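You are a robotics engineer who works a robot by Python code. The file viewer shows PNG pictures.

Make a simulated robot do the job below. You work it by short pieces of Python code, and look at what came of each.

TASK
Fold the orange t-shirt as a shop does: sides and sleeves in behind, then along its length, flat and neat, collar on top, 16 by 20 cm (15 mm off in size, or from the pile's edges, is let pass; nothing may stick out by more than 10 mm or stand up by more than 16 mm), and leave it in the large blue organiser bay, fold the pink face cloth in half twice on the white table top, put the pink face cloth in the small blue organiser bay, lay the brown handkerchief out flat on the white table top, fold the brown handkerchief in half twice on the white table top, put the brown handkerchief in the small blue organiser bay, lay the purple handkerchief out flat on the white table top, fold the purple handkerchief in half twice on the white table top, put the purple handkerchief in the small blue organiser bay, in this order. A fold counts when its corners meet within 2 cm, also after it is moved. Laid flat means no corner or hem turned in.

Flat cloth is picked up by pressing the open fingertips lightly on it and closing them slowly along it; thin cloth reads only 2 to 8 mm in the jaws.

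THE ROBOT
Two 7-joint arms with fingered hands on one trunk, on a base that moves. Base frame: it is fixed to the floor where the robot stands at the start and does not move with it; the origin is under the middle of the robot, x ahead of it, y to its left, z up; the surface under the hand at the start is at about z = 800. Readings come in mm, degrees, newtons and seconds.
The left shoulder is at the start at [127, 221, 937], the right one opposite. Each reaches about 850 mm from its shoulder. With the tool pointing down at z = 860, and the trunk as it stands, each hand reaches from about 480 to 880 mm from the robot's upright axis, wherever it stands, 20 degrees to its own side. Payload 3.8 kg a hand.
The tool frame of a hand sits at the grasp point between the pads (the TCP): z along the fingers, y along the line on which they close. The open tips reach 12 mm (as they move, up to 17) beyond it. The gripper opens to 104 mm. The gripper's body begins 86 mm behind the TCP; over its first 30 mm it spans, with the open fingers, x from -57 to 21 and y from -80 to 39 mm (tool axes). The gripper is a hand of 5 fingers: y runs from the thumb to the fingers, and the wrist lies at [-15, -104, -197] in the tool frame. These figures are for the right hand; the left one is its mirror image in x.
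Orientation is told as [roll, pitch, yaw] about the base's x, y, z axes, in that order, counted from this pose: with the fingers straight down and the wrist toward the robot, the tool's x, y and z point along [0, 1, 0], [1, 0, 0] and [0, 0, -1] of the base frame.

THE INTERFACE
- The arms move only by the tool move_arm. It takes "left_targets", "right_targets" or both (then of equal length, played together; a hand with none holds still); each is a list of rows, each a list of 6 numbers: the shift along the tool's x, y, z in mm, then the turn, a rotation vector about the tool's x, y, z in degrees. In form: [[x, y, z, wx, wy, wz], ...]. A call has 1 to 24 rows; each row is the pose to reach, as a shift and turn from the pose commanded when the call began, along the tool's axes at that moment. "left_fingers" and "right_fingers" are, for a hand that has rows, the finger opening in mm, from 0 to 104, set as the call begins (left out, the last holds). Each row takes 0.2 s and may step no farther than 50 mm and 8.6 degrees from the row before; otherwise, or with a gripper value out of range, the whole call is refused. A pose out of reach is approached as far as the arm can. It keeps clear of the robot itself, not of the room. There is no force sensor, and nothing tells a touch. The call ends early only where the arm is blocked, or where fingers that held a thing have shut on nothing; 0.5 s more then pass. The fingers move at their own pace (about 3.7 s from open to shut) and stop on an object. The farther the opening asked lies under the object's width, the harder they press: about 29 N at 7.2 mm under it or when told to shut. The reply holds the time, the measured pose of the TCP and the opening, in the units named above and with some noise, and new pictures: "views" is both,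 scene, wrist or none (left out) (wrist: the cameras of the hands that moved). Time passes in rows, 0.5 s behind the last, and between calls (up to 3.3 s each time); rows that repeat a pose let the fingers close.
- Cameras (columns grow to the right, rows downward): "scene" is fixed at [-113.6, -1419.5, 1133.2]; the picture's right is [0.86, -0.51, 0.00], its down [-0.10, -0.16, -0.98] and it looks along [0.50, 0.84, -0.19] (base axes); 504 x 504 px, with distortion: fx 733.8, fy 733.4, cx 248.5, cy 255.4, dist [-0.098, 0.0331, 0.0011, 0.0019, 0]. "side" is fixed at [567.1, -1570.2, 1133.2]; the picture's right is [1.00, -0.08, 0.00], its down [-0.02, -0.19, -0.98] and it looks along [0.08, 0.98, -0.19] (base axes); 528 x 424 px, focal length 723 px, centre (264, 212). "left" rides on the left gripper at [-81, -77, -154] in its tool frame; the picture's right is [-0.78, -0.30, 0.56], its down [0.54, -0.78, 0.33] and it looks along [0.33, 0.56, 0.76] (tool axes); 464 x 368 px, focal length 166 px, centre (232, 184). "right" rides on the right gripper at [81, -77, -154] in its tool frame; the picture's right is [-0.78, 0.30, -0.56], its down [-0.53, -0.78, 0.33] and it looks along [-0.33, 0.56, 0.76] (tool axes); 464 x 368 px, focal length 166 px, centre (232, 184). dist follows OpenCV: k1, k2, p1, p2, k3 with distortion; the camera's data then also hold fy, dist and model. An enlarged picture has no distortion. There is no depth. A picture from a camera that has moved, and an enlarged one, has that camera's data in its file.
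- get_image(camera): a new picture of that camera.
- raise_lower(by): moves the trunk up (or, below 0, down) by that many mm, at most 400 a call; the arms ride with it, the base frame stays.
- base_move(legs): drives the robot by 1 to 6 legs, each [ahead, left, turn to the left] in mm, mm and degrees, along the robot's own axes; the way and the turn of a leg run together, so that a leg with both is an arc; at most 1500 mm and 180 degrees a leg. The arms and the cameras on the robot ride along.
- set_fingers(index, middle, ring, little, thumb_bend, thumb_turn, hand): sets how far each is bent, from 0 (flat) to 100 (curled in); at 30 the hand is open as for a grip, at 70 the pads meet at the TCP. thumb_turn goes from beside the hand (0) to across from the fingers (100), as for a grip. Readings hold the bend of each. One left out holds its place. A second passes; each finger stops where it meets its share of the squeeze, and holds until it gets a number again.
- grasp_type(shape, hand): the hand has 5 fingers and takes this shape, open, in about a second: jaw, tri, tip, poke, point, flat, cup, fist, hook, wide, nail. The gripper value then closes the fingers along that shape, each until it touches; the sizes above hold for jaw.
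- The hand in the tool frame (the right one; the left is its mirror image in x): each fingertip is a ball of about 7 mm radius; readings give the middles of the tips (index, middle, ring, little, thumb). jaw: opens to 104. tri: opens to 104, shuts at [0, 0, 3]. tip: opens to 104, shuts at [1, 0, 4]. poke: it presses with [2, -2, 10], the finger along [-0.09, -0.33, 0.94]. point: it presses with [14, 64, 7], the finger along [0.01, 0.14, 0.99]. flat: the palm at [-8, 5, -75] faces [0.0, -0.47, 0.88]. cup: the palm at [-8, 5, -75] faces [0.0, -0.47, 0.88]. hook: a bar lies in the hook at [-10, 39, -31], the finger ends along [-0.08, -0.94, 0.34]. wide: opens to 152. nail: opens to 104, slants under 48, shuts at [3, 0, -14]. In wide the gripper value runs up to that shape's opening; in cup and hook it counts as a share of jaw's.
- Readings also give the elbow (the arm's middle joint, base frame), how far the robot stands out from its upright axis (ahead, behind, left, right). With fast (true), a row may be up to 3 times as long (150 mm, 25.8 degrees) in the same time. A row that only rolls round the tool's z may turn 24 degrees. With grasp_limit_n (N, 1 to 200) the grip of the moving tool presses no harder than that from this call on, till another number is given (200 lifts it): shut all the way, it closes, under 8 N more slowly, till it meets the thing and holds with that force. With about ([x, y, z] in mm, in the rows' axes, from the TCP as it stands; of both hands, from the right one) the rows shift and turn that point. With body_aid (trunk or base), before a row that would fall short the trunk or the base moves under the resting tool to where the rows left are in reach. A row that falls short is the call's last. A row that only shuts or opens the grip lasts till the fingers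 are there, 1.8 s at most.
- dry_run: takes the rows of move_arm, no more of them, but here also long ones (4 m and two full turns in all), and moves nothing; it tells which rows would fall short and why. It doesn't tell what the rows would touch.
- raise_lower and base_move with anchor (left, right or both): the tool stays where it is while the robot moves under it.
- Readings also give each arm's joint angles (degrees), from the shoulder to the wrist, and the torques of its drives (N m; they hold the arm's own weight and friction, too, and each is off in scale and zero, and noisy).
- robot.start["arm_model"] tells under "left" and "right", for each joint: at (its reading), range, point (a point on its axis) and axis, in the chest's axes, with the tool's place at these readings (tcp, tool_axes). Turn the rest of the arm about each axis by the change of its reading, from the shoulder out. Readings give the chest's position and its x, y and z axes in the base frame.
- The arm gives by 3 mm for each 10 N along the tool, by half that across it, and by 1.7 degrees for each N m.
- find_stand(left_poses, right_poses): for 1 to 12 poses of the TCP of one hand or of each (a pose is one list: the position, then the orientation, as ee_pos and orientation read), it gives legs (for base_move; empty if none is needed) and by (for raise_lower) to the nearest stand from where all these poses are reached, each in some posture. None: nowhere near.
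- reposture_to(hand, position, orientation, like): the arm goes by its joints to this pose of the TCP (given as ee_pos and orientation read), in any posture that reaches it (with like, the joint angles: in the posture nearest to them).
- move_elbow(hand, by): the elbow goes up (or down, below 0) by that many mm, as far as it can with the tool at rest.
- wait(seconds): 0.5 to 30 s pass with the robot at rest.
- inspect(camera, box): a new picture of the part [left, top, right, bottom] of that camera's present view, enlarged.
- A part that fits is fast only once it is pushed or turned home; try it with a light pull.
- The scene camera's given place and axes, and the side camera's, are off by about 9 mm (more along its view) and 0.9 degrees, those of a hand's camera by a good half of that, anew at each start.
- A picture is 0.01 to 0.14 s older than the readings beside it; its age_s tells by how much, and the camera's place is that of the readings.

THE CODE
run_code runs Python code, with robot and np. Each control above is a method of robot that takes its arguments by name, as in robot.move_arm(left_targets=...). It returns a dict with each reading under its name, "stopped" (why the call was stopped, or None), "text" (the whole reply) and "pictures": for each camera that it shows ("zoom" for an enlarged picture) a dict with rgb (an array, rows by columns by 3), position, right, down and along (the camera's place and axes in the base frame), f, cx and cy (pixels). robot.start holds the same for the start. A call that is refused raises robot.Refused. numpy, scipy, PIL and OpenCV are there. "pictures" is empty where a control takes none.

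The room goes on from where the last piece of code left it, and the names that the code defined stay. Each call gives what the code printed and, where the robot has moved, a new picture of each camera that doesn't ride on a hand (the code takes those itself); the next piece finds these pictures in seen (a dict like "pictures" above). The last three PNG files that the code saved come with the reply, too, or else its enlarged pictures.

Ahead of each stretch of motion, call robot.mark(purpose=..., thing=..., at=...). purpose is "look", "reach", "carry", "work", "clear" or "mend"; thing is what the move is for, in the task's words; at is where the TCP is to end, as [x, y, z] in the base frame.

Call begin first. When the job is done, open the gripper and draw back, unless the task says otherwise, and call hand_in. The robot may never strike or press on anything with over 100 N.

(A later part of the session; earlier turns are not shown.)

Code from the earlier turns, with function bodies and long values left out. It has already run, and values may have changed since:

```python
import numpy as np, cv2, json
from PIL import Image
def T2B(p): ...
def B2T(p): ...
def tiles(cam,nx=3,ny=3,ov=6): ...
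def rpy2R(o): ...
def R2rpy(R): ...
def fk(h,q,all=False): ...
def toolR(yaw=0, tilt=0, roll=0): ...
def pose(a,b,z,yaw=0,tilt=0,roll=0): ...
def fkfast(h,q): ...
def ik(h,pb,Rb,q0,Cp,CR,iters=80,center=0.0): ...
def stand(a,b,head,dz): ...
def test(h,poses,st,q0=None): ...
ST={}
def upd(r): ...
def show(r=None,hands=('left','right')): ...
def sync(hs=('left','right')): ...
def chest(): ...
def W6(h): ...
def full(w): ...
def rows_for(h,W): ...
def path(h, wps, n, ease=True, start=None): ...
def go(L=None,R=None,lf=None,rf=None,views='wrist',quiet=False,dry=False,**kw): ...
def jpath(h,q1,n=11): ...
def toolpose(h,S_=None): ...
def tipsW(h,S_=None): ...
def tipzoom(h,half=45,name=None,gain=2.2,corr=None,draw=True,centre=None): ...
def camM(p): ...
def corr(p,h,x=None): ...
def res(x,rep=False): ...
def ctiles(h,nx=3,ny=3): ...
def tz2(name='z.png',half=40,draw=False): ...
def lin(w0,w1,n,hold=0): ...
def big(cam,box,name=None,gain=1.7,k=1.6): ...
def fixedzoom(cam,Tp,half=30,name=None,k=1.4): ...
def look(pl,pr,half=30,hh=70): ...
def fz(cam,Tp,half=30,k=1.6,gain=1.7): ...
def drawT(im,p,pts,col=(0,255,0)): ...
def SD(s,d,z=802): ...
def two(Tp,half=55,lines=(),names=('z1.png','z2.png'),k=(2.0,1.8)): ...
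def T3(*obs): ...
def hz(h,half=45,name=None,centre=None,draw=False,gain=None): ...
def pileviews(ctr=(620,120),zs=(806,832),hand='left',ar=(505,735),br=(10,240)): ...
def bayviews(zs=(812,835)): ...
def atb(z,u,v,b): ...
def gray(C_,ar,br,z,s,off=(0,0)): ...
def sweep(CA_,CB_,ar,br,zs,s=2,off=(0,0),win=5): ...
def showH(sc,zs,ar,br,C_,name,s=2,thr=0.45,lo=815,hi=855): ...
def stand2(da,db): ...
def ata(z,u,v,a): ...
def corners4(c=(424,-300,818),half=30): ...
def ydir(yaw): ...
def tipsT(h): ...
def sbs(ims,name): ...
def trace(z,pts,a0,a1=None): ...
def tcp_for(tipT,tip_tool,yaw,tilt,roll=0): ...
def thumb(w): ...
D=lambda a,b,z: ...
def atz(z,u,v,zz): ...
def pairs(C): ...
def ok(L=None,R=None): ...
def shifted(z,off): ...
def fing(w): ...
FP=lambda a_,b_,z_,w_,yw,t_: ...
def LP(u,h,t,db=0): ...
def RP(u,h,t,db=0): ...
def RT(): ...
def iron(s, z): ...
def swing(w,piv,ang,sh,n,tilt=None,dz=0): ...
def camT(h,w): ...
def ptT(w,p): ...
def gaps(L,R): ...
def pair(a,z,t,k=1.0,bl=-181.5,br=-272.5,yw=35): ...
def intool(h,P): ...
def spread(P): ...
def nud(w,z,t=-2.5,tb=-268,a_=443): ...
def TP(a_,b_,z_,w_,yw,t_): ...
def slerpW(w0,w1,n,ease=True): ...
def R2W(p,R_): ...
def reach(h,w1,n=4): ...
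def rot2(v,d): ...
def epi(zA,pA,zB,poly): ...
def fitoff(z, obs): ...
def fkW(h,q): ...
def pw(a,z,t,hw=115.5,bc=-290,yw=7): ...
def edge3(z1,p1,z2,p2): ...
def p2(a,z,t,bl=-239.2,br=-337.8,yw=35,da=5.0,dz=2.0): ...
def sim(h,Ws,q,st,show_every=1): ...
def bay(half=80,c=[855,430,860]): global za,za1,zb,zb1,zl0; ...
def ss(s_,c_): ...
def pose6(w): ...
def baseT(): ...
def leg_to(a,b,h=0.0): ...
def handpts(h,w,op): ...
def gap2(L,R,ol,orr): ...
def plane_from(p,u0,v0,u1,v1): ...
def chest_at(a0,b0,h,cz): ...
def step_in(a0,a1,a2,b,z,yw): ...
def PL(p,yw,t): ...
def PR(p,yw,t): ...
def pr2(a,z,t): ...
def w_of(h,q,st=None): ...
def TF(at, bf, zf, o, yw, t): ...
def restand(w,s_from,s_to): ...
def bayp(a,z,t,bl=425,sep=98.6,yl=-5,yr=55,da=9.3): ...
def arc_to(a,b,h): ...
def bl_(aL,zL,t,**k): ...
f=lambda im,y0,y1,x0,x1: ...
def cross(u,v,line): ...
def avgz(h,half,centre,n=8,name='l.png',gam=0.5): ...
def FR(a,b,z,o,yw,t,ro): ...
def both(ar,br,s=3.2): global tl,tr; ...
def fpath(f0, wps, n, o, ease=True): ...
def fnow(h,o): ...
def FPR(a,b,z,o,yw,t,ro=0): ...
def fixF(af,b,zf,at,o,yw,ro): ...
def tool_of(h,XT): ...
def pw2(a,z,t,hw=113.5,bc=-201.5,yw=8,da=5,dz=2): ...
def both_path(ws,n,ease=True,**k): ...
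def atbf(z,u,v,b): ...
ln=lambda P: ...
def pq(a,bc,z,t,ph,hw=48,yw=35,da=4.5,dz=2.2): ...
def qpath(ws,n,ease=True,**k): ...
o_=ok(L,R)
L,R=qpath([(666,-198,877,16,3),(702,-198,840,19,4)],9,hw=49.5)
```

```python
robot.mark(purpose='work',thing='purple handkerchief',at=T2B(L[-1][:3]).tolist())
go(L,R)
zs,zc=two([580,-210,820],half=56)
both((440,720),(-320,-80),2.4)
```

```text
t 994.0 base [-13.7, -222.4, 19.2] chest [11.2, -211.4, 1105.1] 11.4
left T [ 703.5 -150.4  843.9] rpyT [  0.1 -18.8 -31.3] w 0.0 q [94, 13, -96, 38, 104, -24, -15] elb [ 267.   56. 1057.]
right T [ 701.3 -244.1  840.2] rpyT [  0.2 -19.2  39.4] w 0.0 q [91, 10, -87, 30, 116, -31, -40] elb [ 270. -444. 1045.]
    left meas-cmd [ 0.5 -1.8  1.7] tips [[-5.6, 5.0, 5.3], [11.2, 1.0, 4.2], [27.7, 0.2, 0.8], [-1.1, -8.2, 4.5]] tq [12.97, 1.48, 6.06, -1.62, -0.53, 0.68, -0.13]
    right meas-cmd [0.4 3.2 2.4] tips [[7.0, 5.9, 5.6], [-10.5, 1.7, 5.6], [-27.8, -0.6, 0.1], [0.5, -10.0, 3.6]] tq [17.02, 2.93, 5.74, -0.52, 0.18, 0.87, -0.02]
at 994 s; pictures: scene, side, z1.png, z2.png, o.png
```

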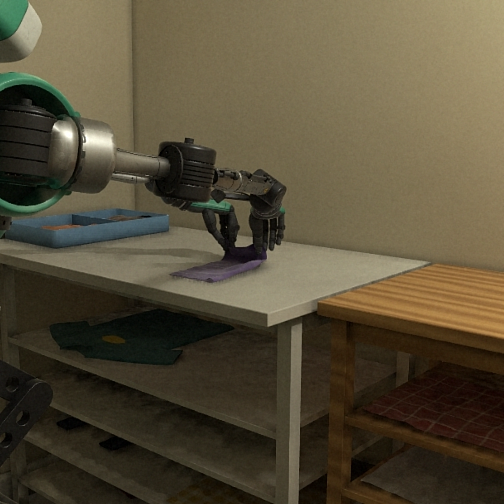

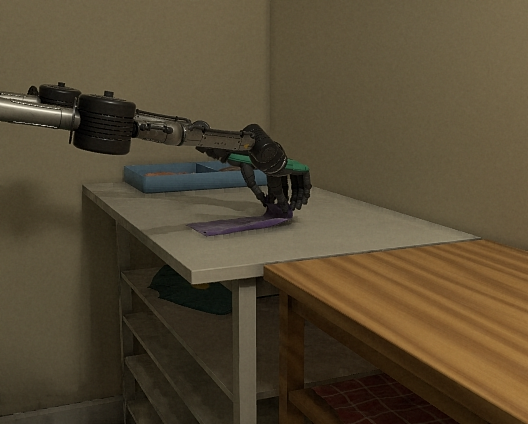

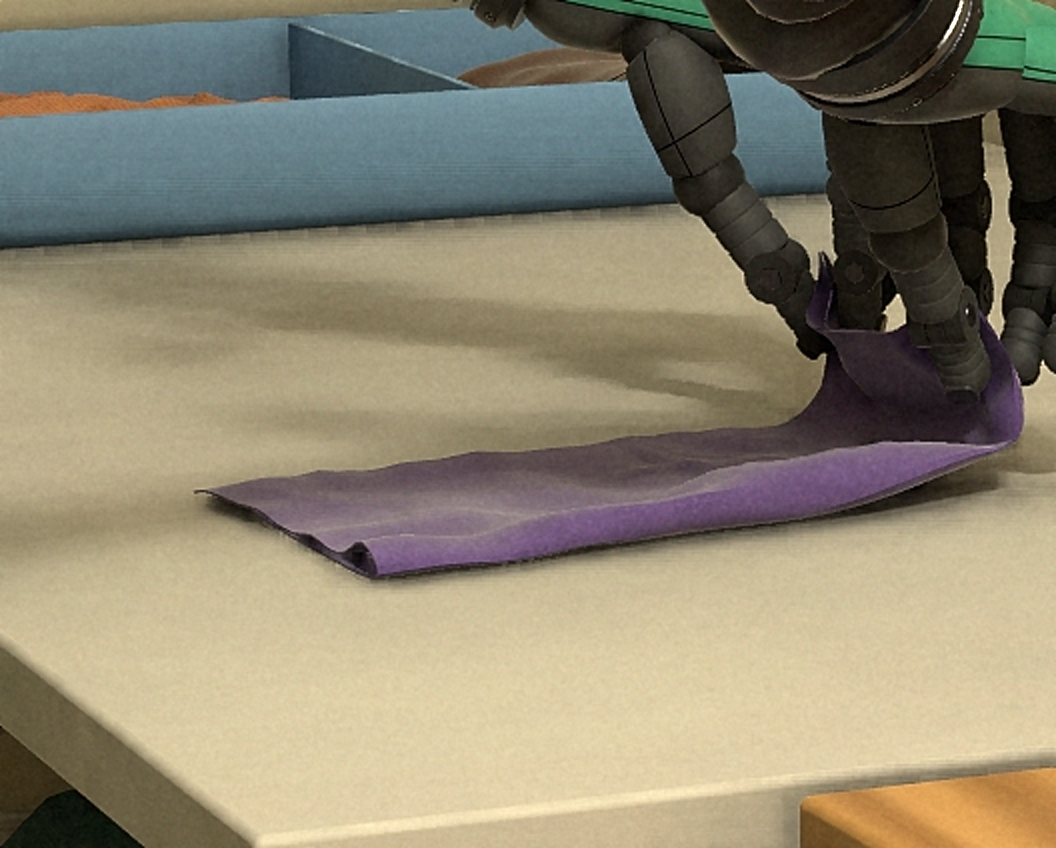

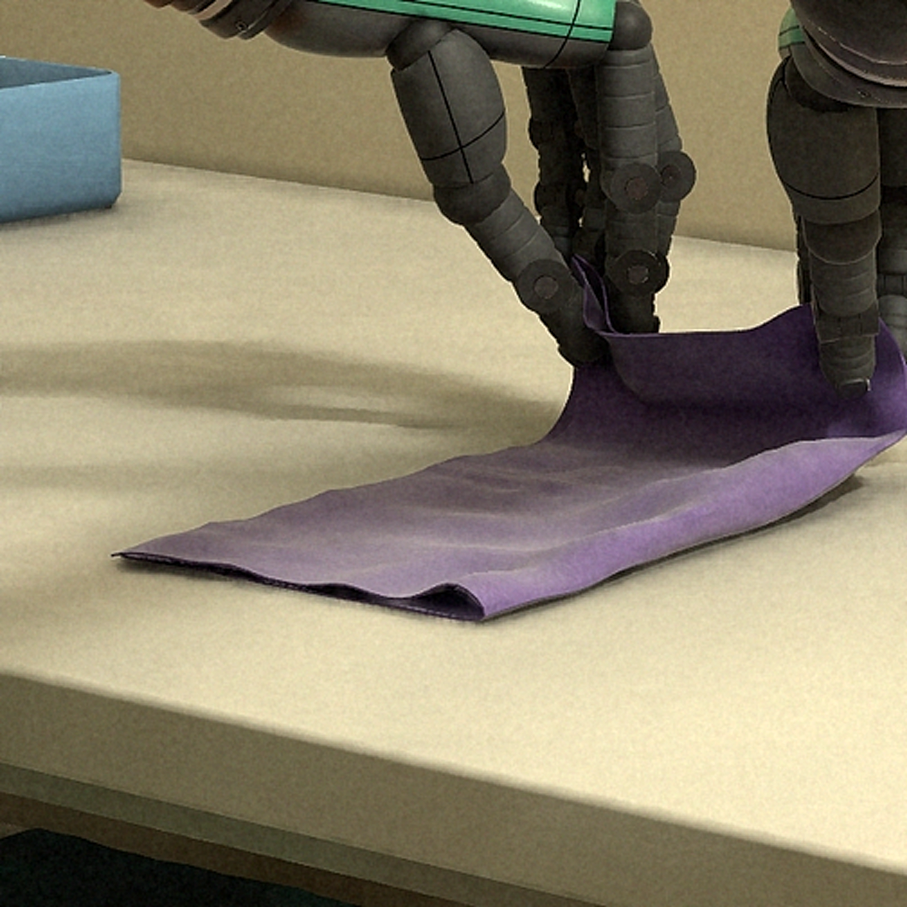

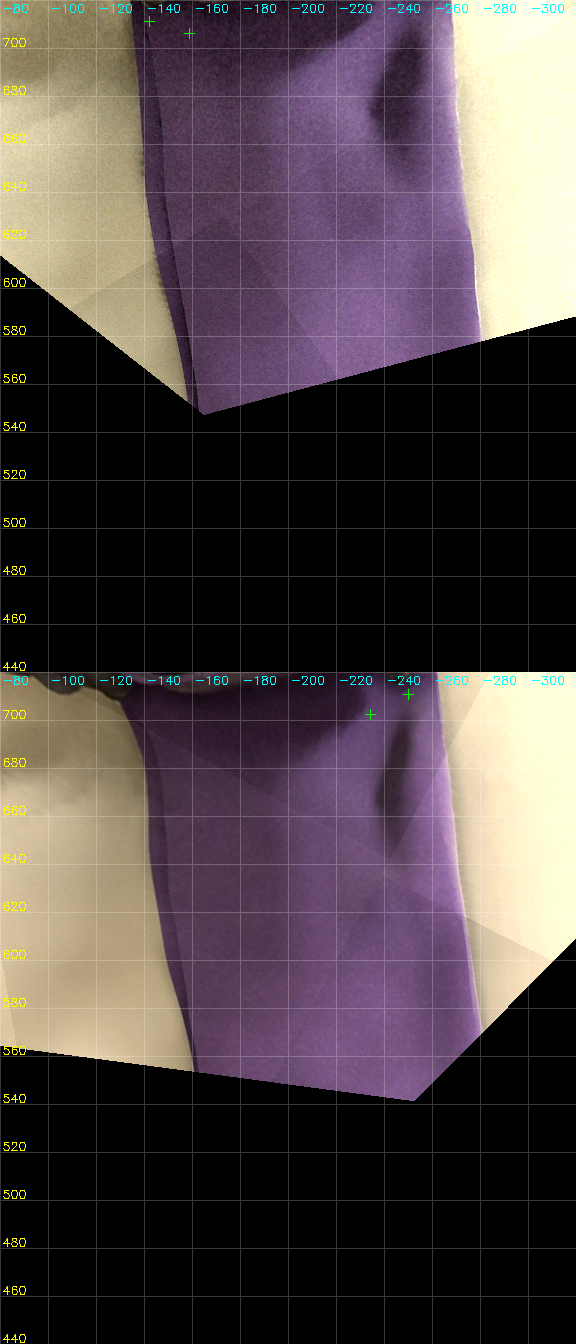

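```python
CL=T3((zs,194,492),(zc,111,554)); CR=T3((zs,375,576),(zc,483,617))
zs2,zc2=two([510,-180,803],half=14,k=(1.8,1.8))
```

```text
[ 490.5 -167.2  800.1] [array([-0.2, -1.4]), array([0.5, 1.3])]
[ 502.5 -292.3  799.9] [array([-0.2, -1.3]), array([0.5, 1.1])]
at 994 s; pictures: z1.png, z2.png
```

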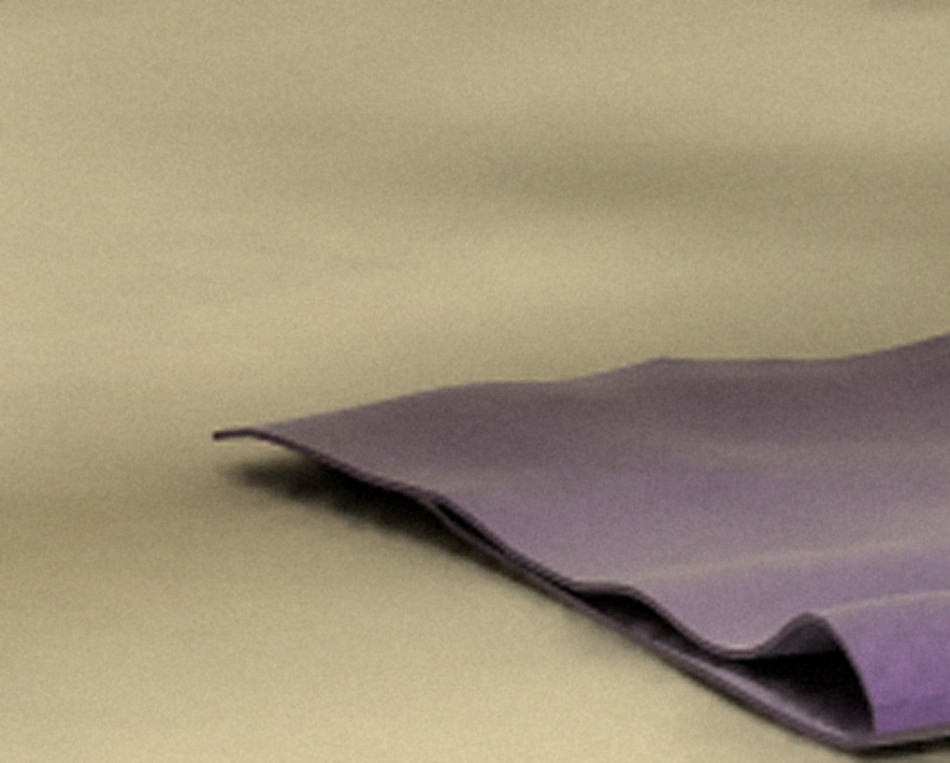

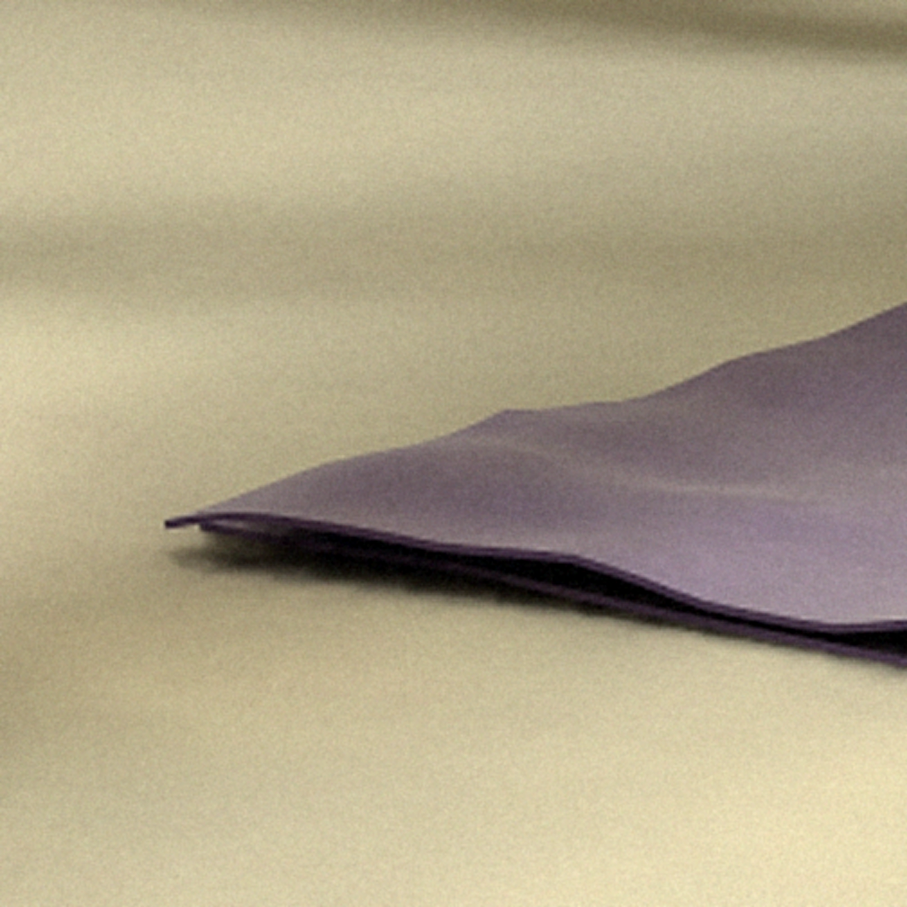

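```python
bcf=lambda a: -229.5+(a-496.5)*np.tan(np.radians(8.5))
ws=[(a,bcf(a),z,t,ph) for a,z,t,ph in [(680,862,18,4.5),(650,888,17,5),(618,903,16,5.5),(590,902,16,6)]]
L,R=qpath(ws,10,hw=49.5); o_=ok(L,R); print(o_[0],min(gap2(L,R,4,4)))
robot.mark(purpose='work',thing='purple handkerchief',at=T2B(L[-1][:3]).tolist())
if o_[0]:
    go(L,R)
    zs,zc=two([570,-215,840],half=50)
    both((440,680),(-330,-100),2.4)
```

```text
True 55
t 996.5 base [-13.7, -222.5, 19.2] chest [10.9, -211.6, 1105.6] 11.4
left T [ 590.6 -168.5  906.2] rpyT [  0.2 -16.1 -29.2] w 0.0 q [118, 30, -118, 86, 67, -26, 50] elb [ 237.  142. 1161.]
right T [ 590.4 -261.9  901.6] rpyT [  0.2 -16.2  41.1] w 0.0 q [113, 36, -113, 83, 97, -23, 6] elb [ 232. -574. 1137.]
    left meas-cmd [ 1.3 -2.2  2. ] tips [[-5.6, 5.0, 5.3], [11.2, 1.0, 4.2], [27.7, 0.2, 0.8], [-1.1, -8.2, 4.5]] tq [11.5, 1.21, 7.74, -3.04, -0.71, -0.15, -0.16]
    right meas-cmd [-0.3  2.9  1.8] tips [[7.0, 5.9, 5.6], [-10.5, 1.7, 5.6], [-27.8, -0.6, 0.1], [0.5, -10.0, 3.6]] tq [14.48, 3.15, 9.38, -3.88, -0.49, 0.57, 0.0]
at 997 s; pictures: scene, side, z1.png, z2.png, o.png
```

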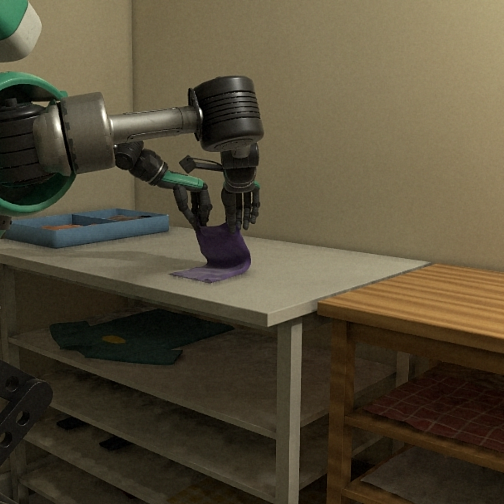

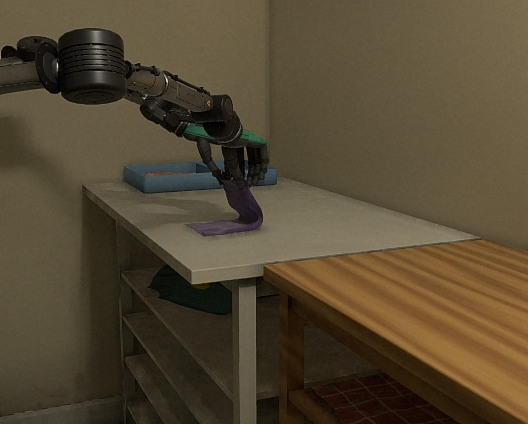

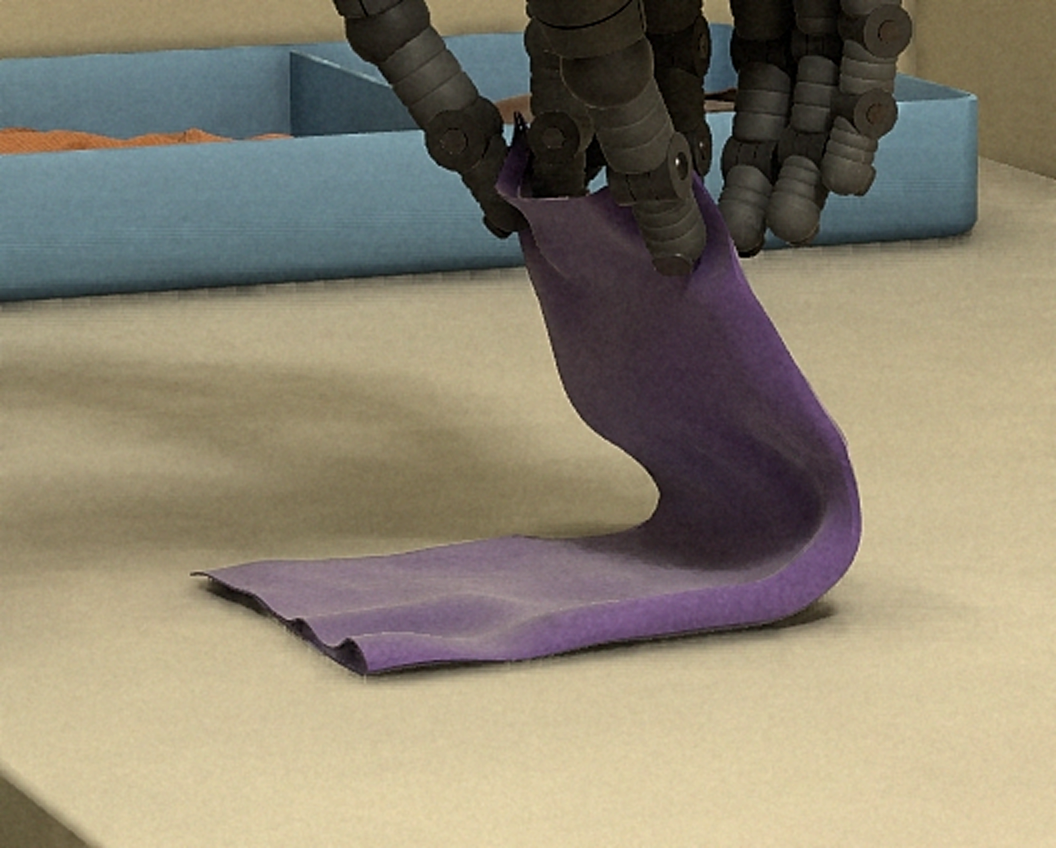

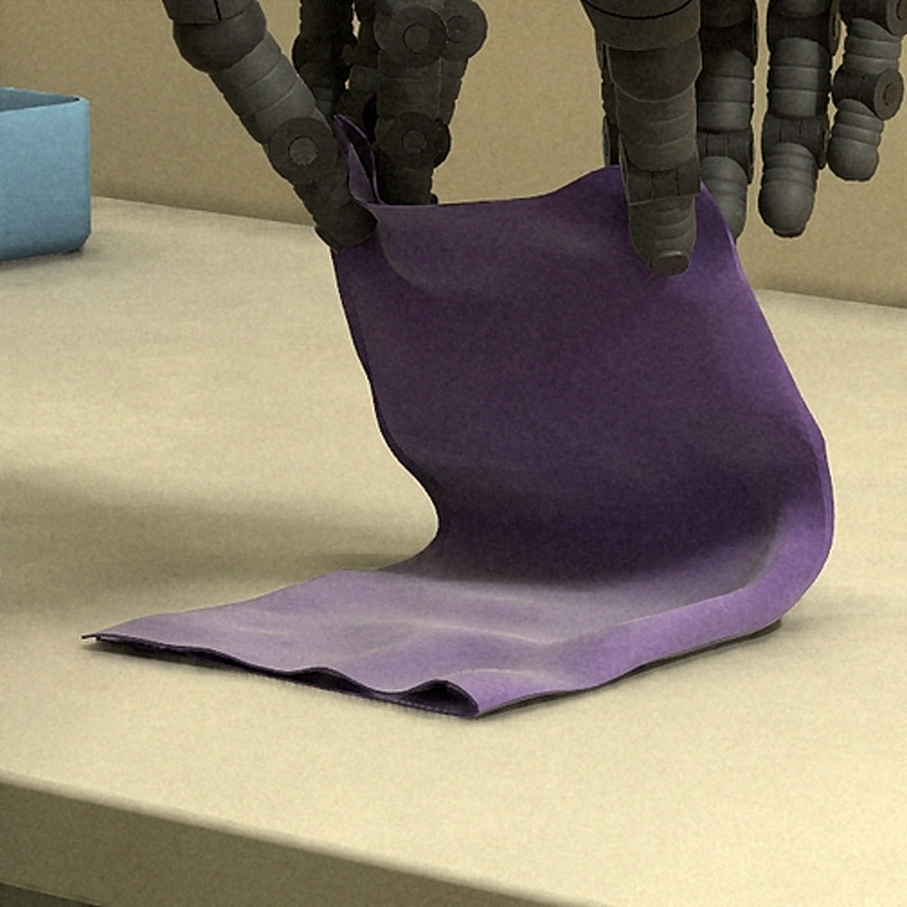

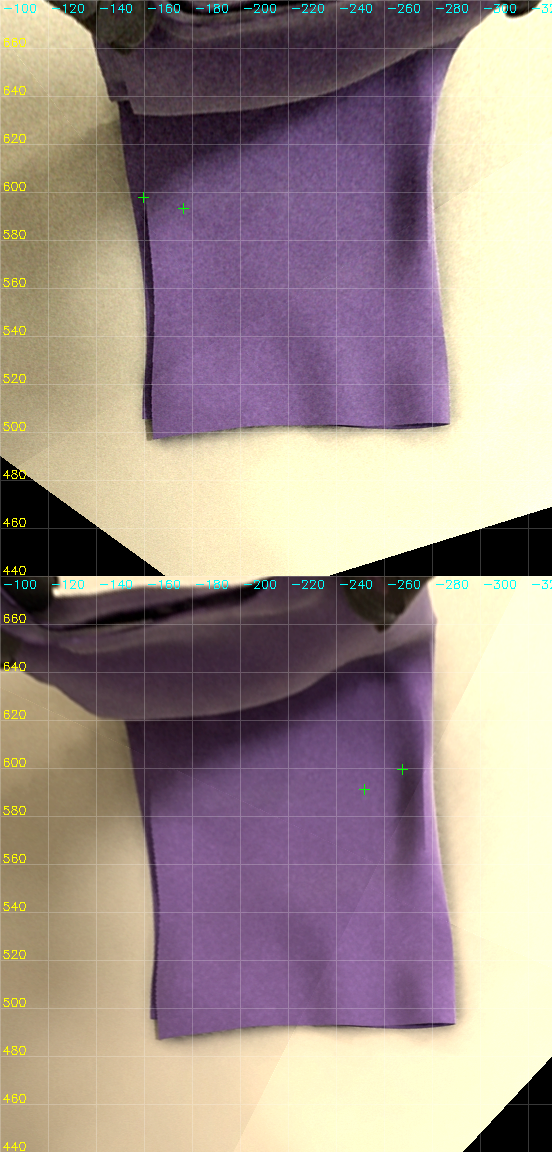

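```python
ws=[(560,-220,886,16,4.5),(536,-223.5,860,16,3),(524,-225,838,16,2)]
L,R=qpath(ws,9,hw=48.5); o_=ok(L,R); print(o_[0],min(gap2(L,R,4,4)))
robot.mark(purpose='work',thing='purple handkerchief',at=T2B(L[-1][:3]).tolist())
if o_[0]:
    go(L,R)
    zs,zc=two([550,-225,825],half=38)
    both((440,680),(-330,-100),2.4)
```

```text
True 53
t 998.9 base [-13.7, -222.4, 19.2] chest [11.5, -211.2, 1104.5] 11.5
left T [ 527.9 -177.7  841.7] rpyT [  0.1 -16.1 -32.8] w 0.0 q [110, 36, -116, 99, 42, -29, 65] elb [ 229.  171. 1121.]
right T [ 521.4 -271.5  837.6] rpyT [  0.2 -15.9  37.2] w 0.0 q [109, 46, -115, 102, 52, -23, 48] elb [ 207. -613. 1113.]
    left meas-cmd [ 1.1 -1.1  1.5] tips [[-5.6, 5.0, 5.3], [11.2, 1.0, 4.2], [27.7, 0.2, 0.8], [-1.1, -8.2, 4.5]] tq [9.98, 1.9, 8.77, -1.49, -0.89, -0.29, -0.12]
    right meas-cmd [0.2 2.  1.8] tips [[7.0, 5.9, 5.6], [-10.5, 1.7, 5.6], [-27.8, -0.6, 0.1], [0.5, -10.0, 3.6]] tq [11.95, 3.39, 10.04, -2.21, -0.64, -0.09, -0.09]
at 999 s; pictures: scene, side, z1.png, z2.png, o.png
```

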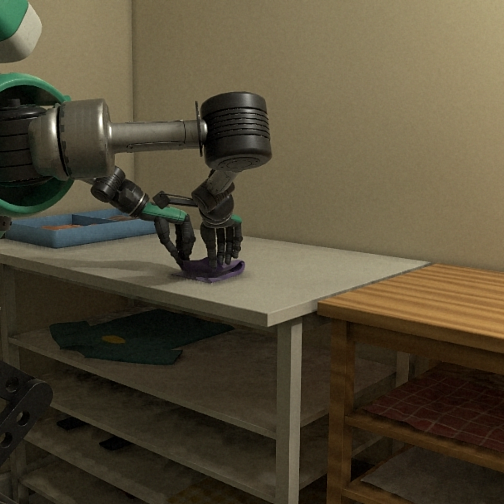

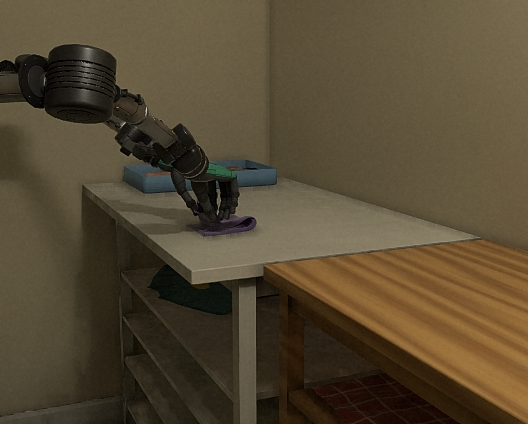

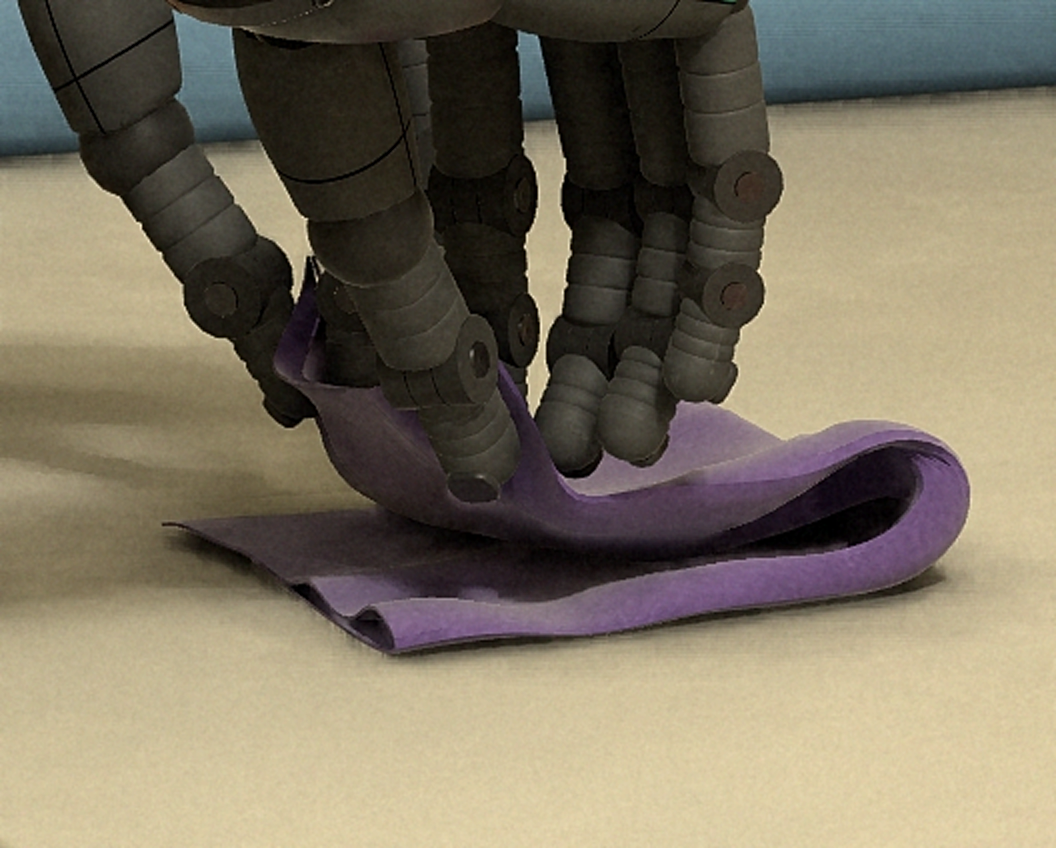

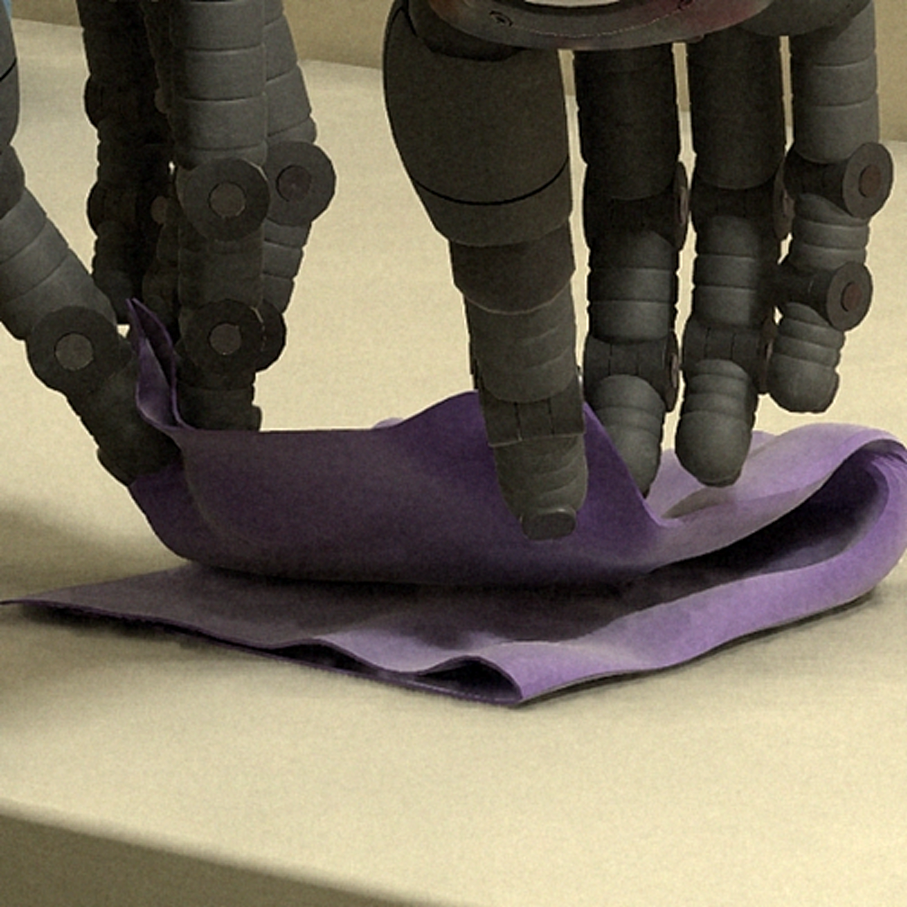

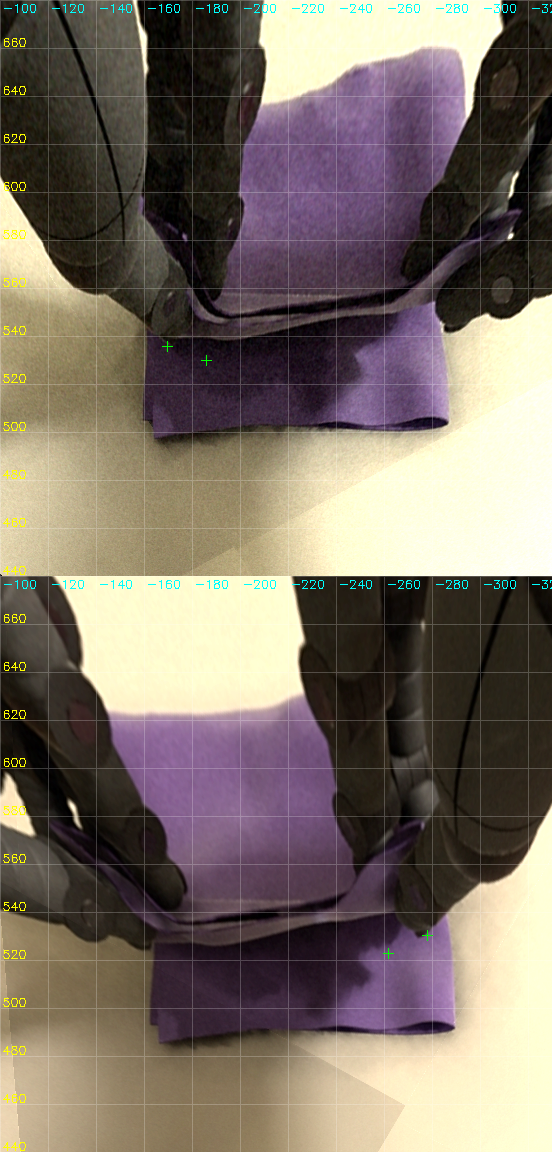

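```python
up=[(499,364),(525,415),(548,465),(570,500),(640,512),(720,497)]
U=np.array([atbf(zs,u,v,-284) for u,v in up]); print(np.round(U[:,[0,2]],1),ln(U),'flat corner a',U[-1,0]-ln(U),'lower',atbf(zs,393,650,-290))
tc=T3((zs,311,258),(zc,133,299)); b1=T3((zs,322,440),(zc,150,525)); b2=T3((zs,385,508),(zc,195,563)); lc=T3((zs,162,524),(zc,0,603))
U=np.array([tc,b1,b2]); print('left flat corner a',b2[0]-ln(U))
print('loop top',atbf(zs,875,422,-275),'apex',atbf(zs,968,495,-278))
```

```text
[[521.9 849.9]
 [526.8 839.9]
 [531.2 830. ]
 [535.5 823. ]
 [549.4 819.5]
 [565.5 821. ]] 60.75540871850566 flat corner a 504.7559684415961 lower [ 498.06583373 -290.          799.08094083]
[ 523.9 -169.1  851.5] [array([-0.3, -1.9]), array([0.7, 1.8])]
[ 524.2 -172.4  812.5] [array([-0.8, 11.6]), array([  0.1, -12.9])]
[ 538.1 -169.9  799.9] [array([-0.3, -2.7]), array([0.8, 2.6])]
[ 492.9 -165.6  799.4] [array([-0.3, -0.8]), array([0.7, 0.6])]
left flat corner a 480.0256086496116
loop top [ 600.87960237 -275.          830.79333719] apex [ 618.80565139 -278.          815.59042802]
at 999 s; pictures: none, as the robot has not moved
```

```python
L=path('left',[[523,-177,823.5,-33,16,0]],4); R=path('right',[[514.5,-273.5,820,37,16,0]],4)
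print(ok(L,R)[0]); go(L,R,quiet=True,views=None)
fl=fnow('left',0); fr=fnow('right',0); print(fl,fr)
n=7; L=[];R=[]
for i in range(n):
    o=min(36,5.6*(i+1)); f=min(1,(i+1)/5); t=16-12*f
    L.append(FPR(fl[0],fl[1],fl[2]+1.5*f,o,-33-6*f,t)); R.append(FPR(fr[0],fr[1],fr[2]+1.5*f,o,37+6*f,t))
o_=ok(L,R); print(o_[0],gap2(L,R,30,30))
if o_[0]:
    go(L,R,36,36)
    zs,zc=two([540,-225,820],half=38)
    both((440,680),(-330,-100),2.4)
```

```text
True
[ 530.13227632 -181.6317544   821.77736086  -33.           16.
   -0.        ] [ 521.2918076  -268.38200587  818.27736086   37.           16.
    0.        ]
True [46, 46, 46, 46, 46, 49, 51]
t 1002.1 base [-13.7, -222.4, 19.2] chest [11.4, -211.2, 1104.5] 11.5
left T [ 510.2 -165.3  825.3] rpyT [ -0.1  -4.1 -39. ] w 36.8 q [115, 32, -121, 94, 77, -28, 34] elb [ 235.  155. 1144.]
right T [ 502.3 -286.   821.4] rpyT [-0.1 -4.  43.2] w 35.0 q [116, 41, -123, 98, 86, -26, 18] elb [ 217. -595. 1142.]
    left meas-cmd [ 0.2  0.  -0.2] tips [[-6.2, 25.5, 3.7], [11.3, 25.5, 3.8], [27.8, 25.0, -0.4], [0.1, -26.8, 3.1]] tq [10.43, -0.56, 9.48, -1.64, -0.25, 0.58, 0.0]
    right meas-cmd [-0.1  0.1 -0.6] tips [[6.8, 25.7, 4.8], [-11.5, 25.0, 3.5], [-28.1, 26.4, 0.5], [-0.8, -25.4, 3.3]] tq [12.78, 0.76, 9.98, -1.64, -0.03, 0.96, 0.15]
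at 1002 s; pictures: scene, side, z1.png, z2.png, o.png
```

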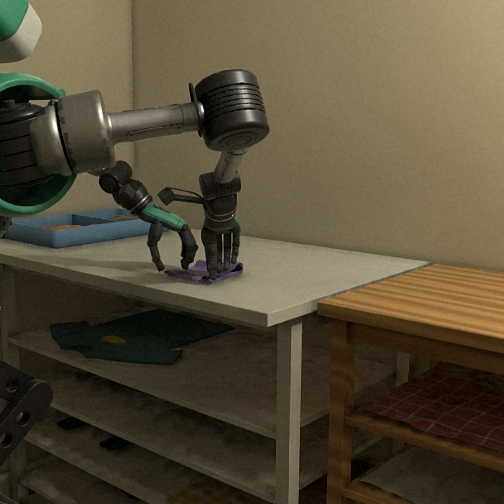

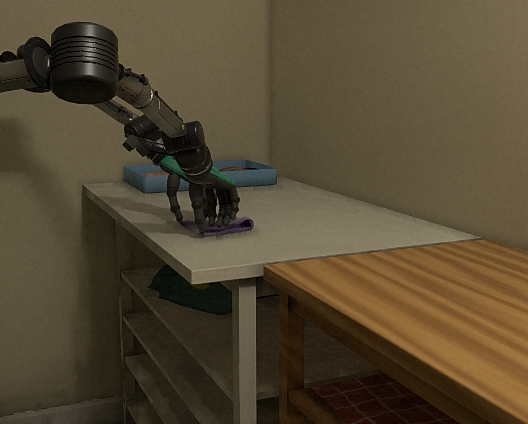

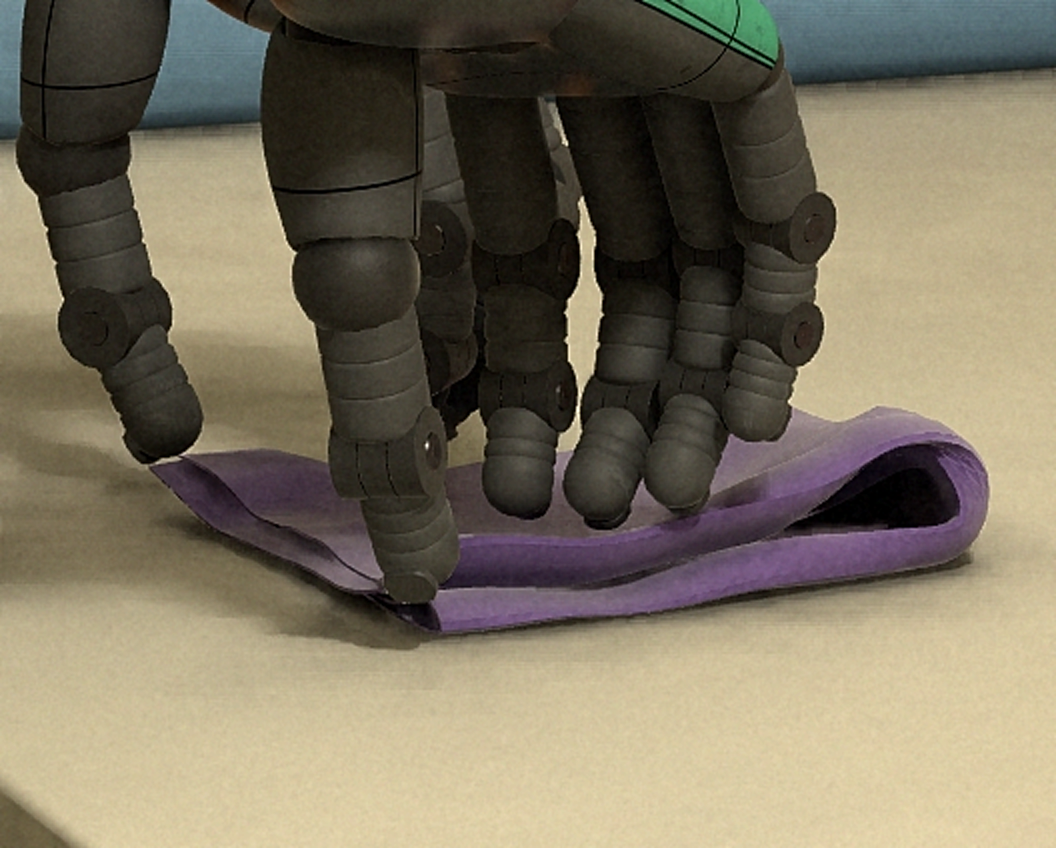

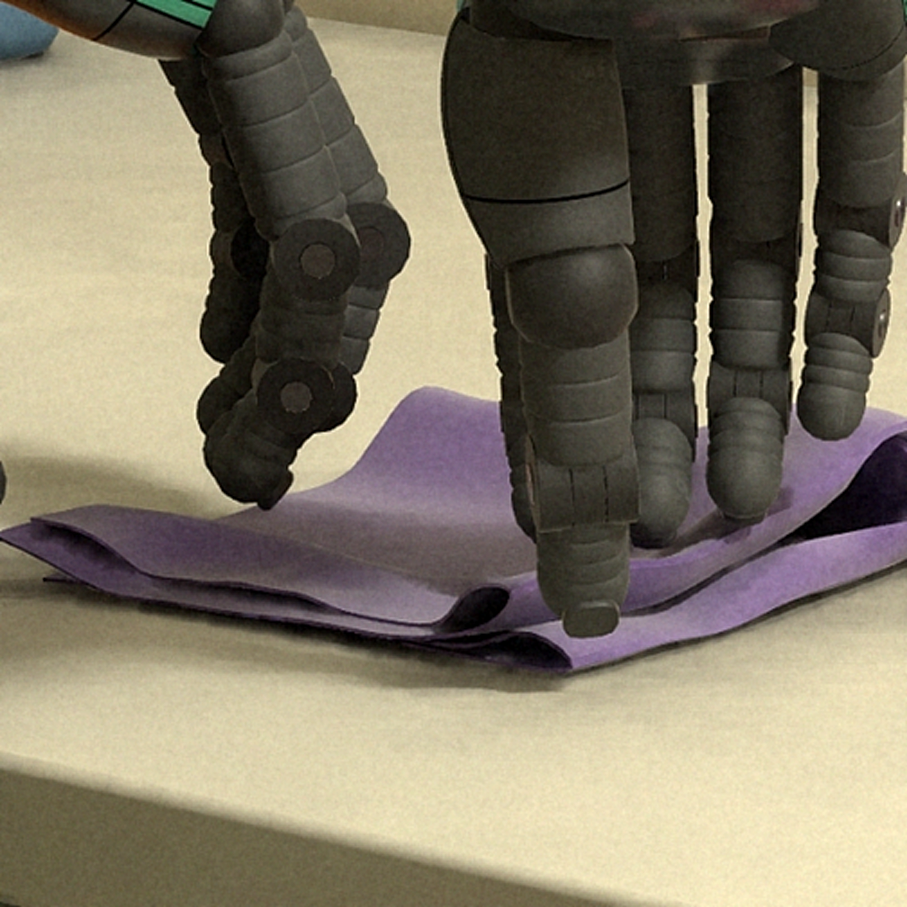

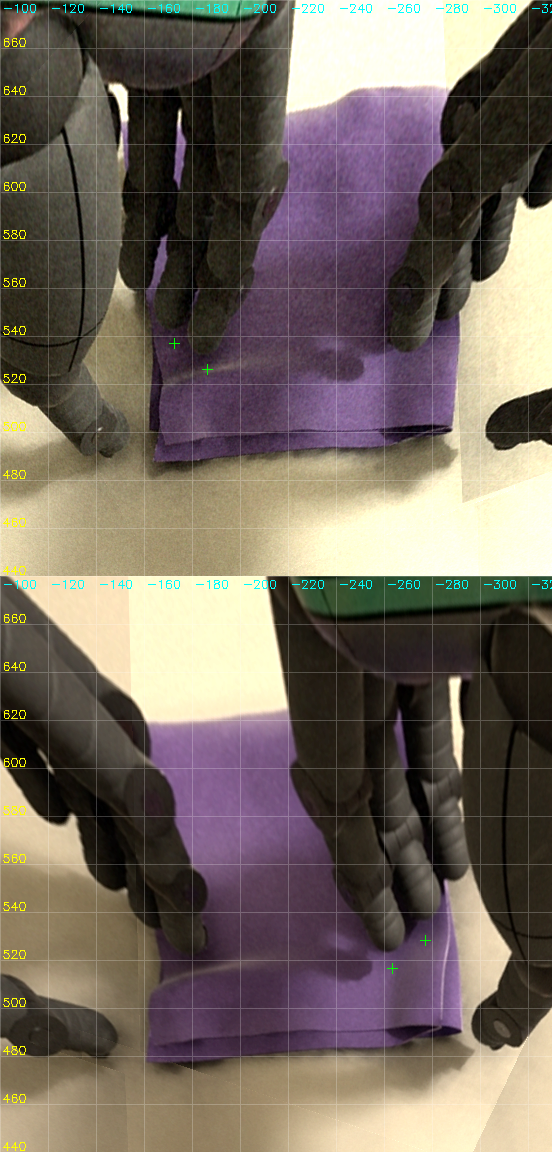

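```python
zs2,zc2=two([492,-168,806],half=12,k=(1.8,1.8))
pl,il=hz('left',16,centre=[495,-165,810]); pr,ir=hz('right',16,centre=[486,-168,806]); Image.fromarray(np.hstack([il,ir])).save('z3.png')
```

```text
at 1002 s; pictures: z1.png, z2.png, z3.png
```

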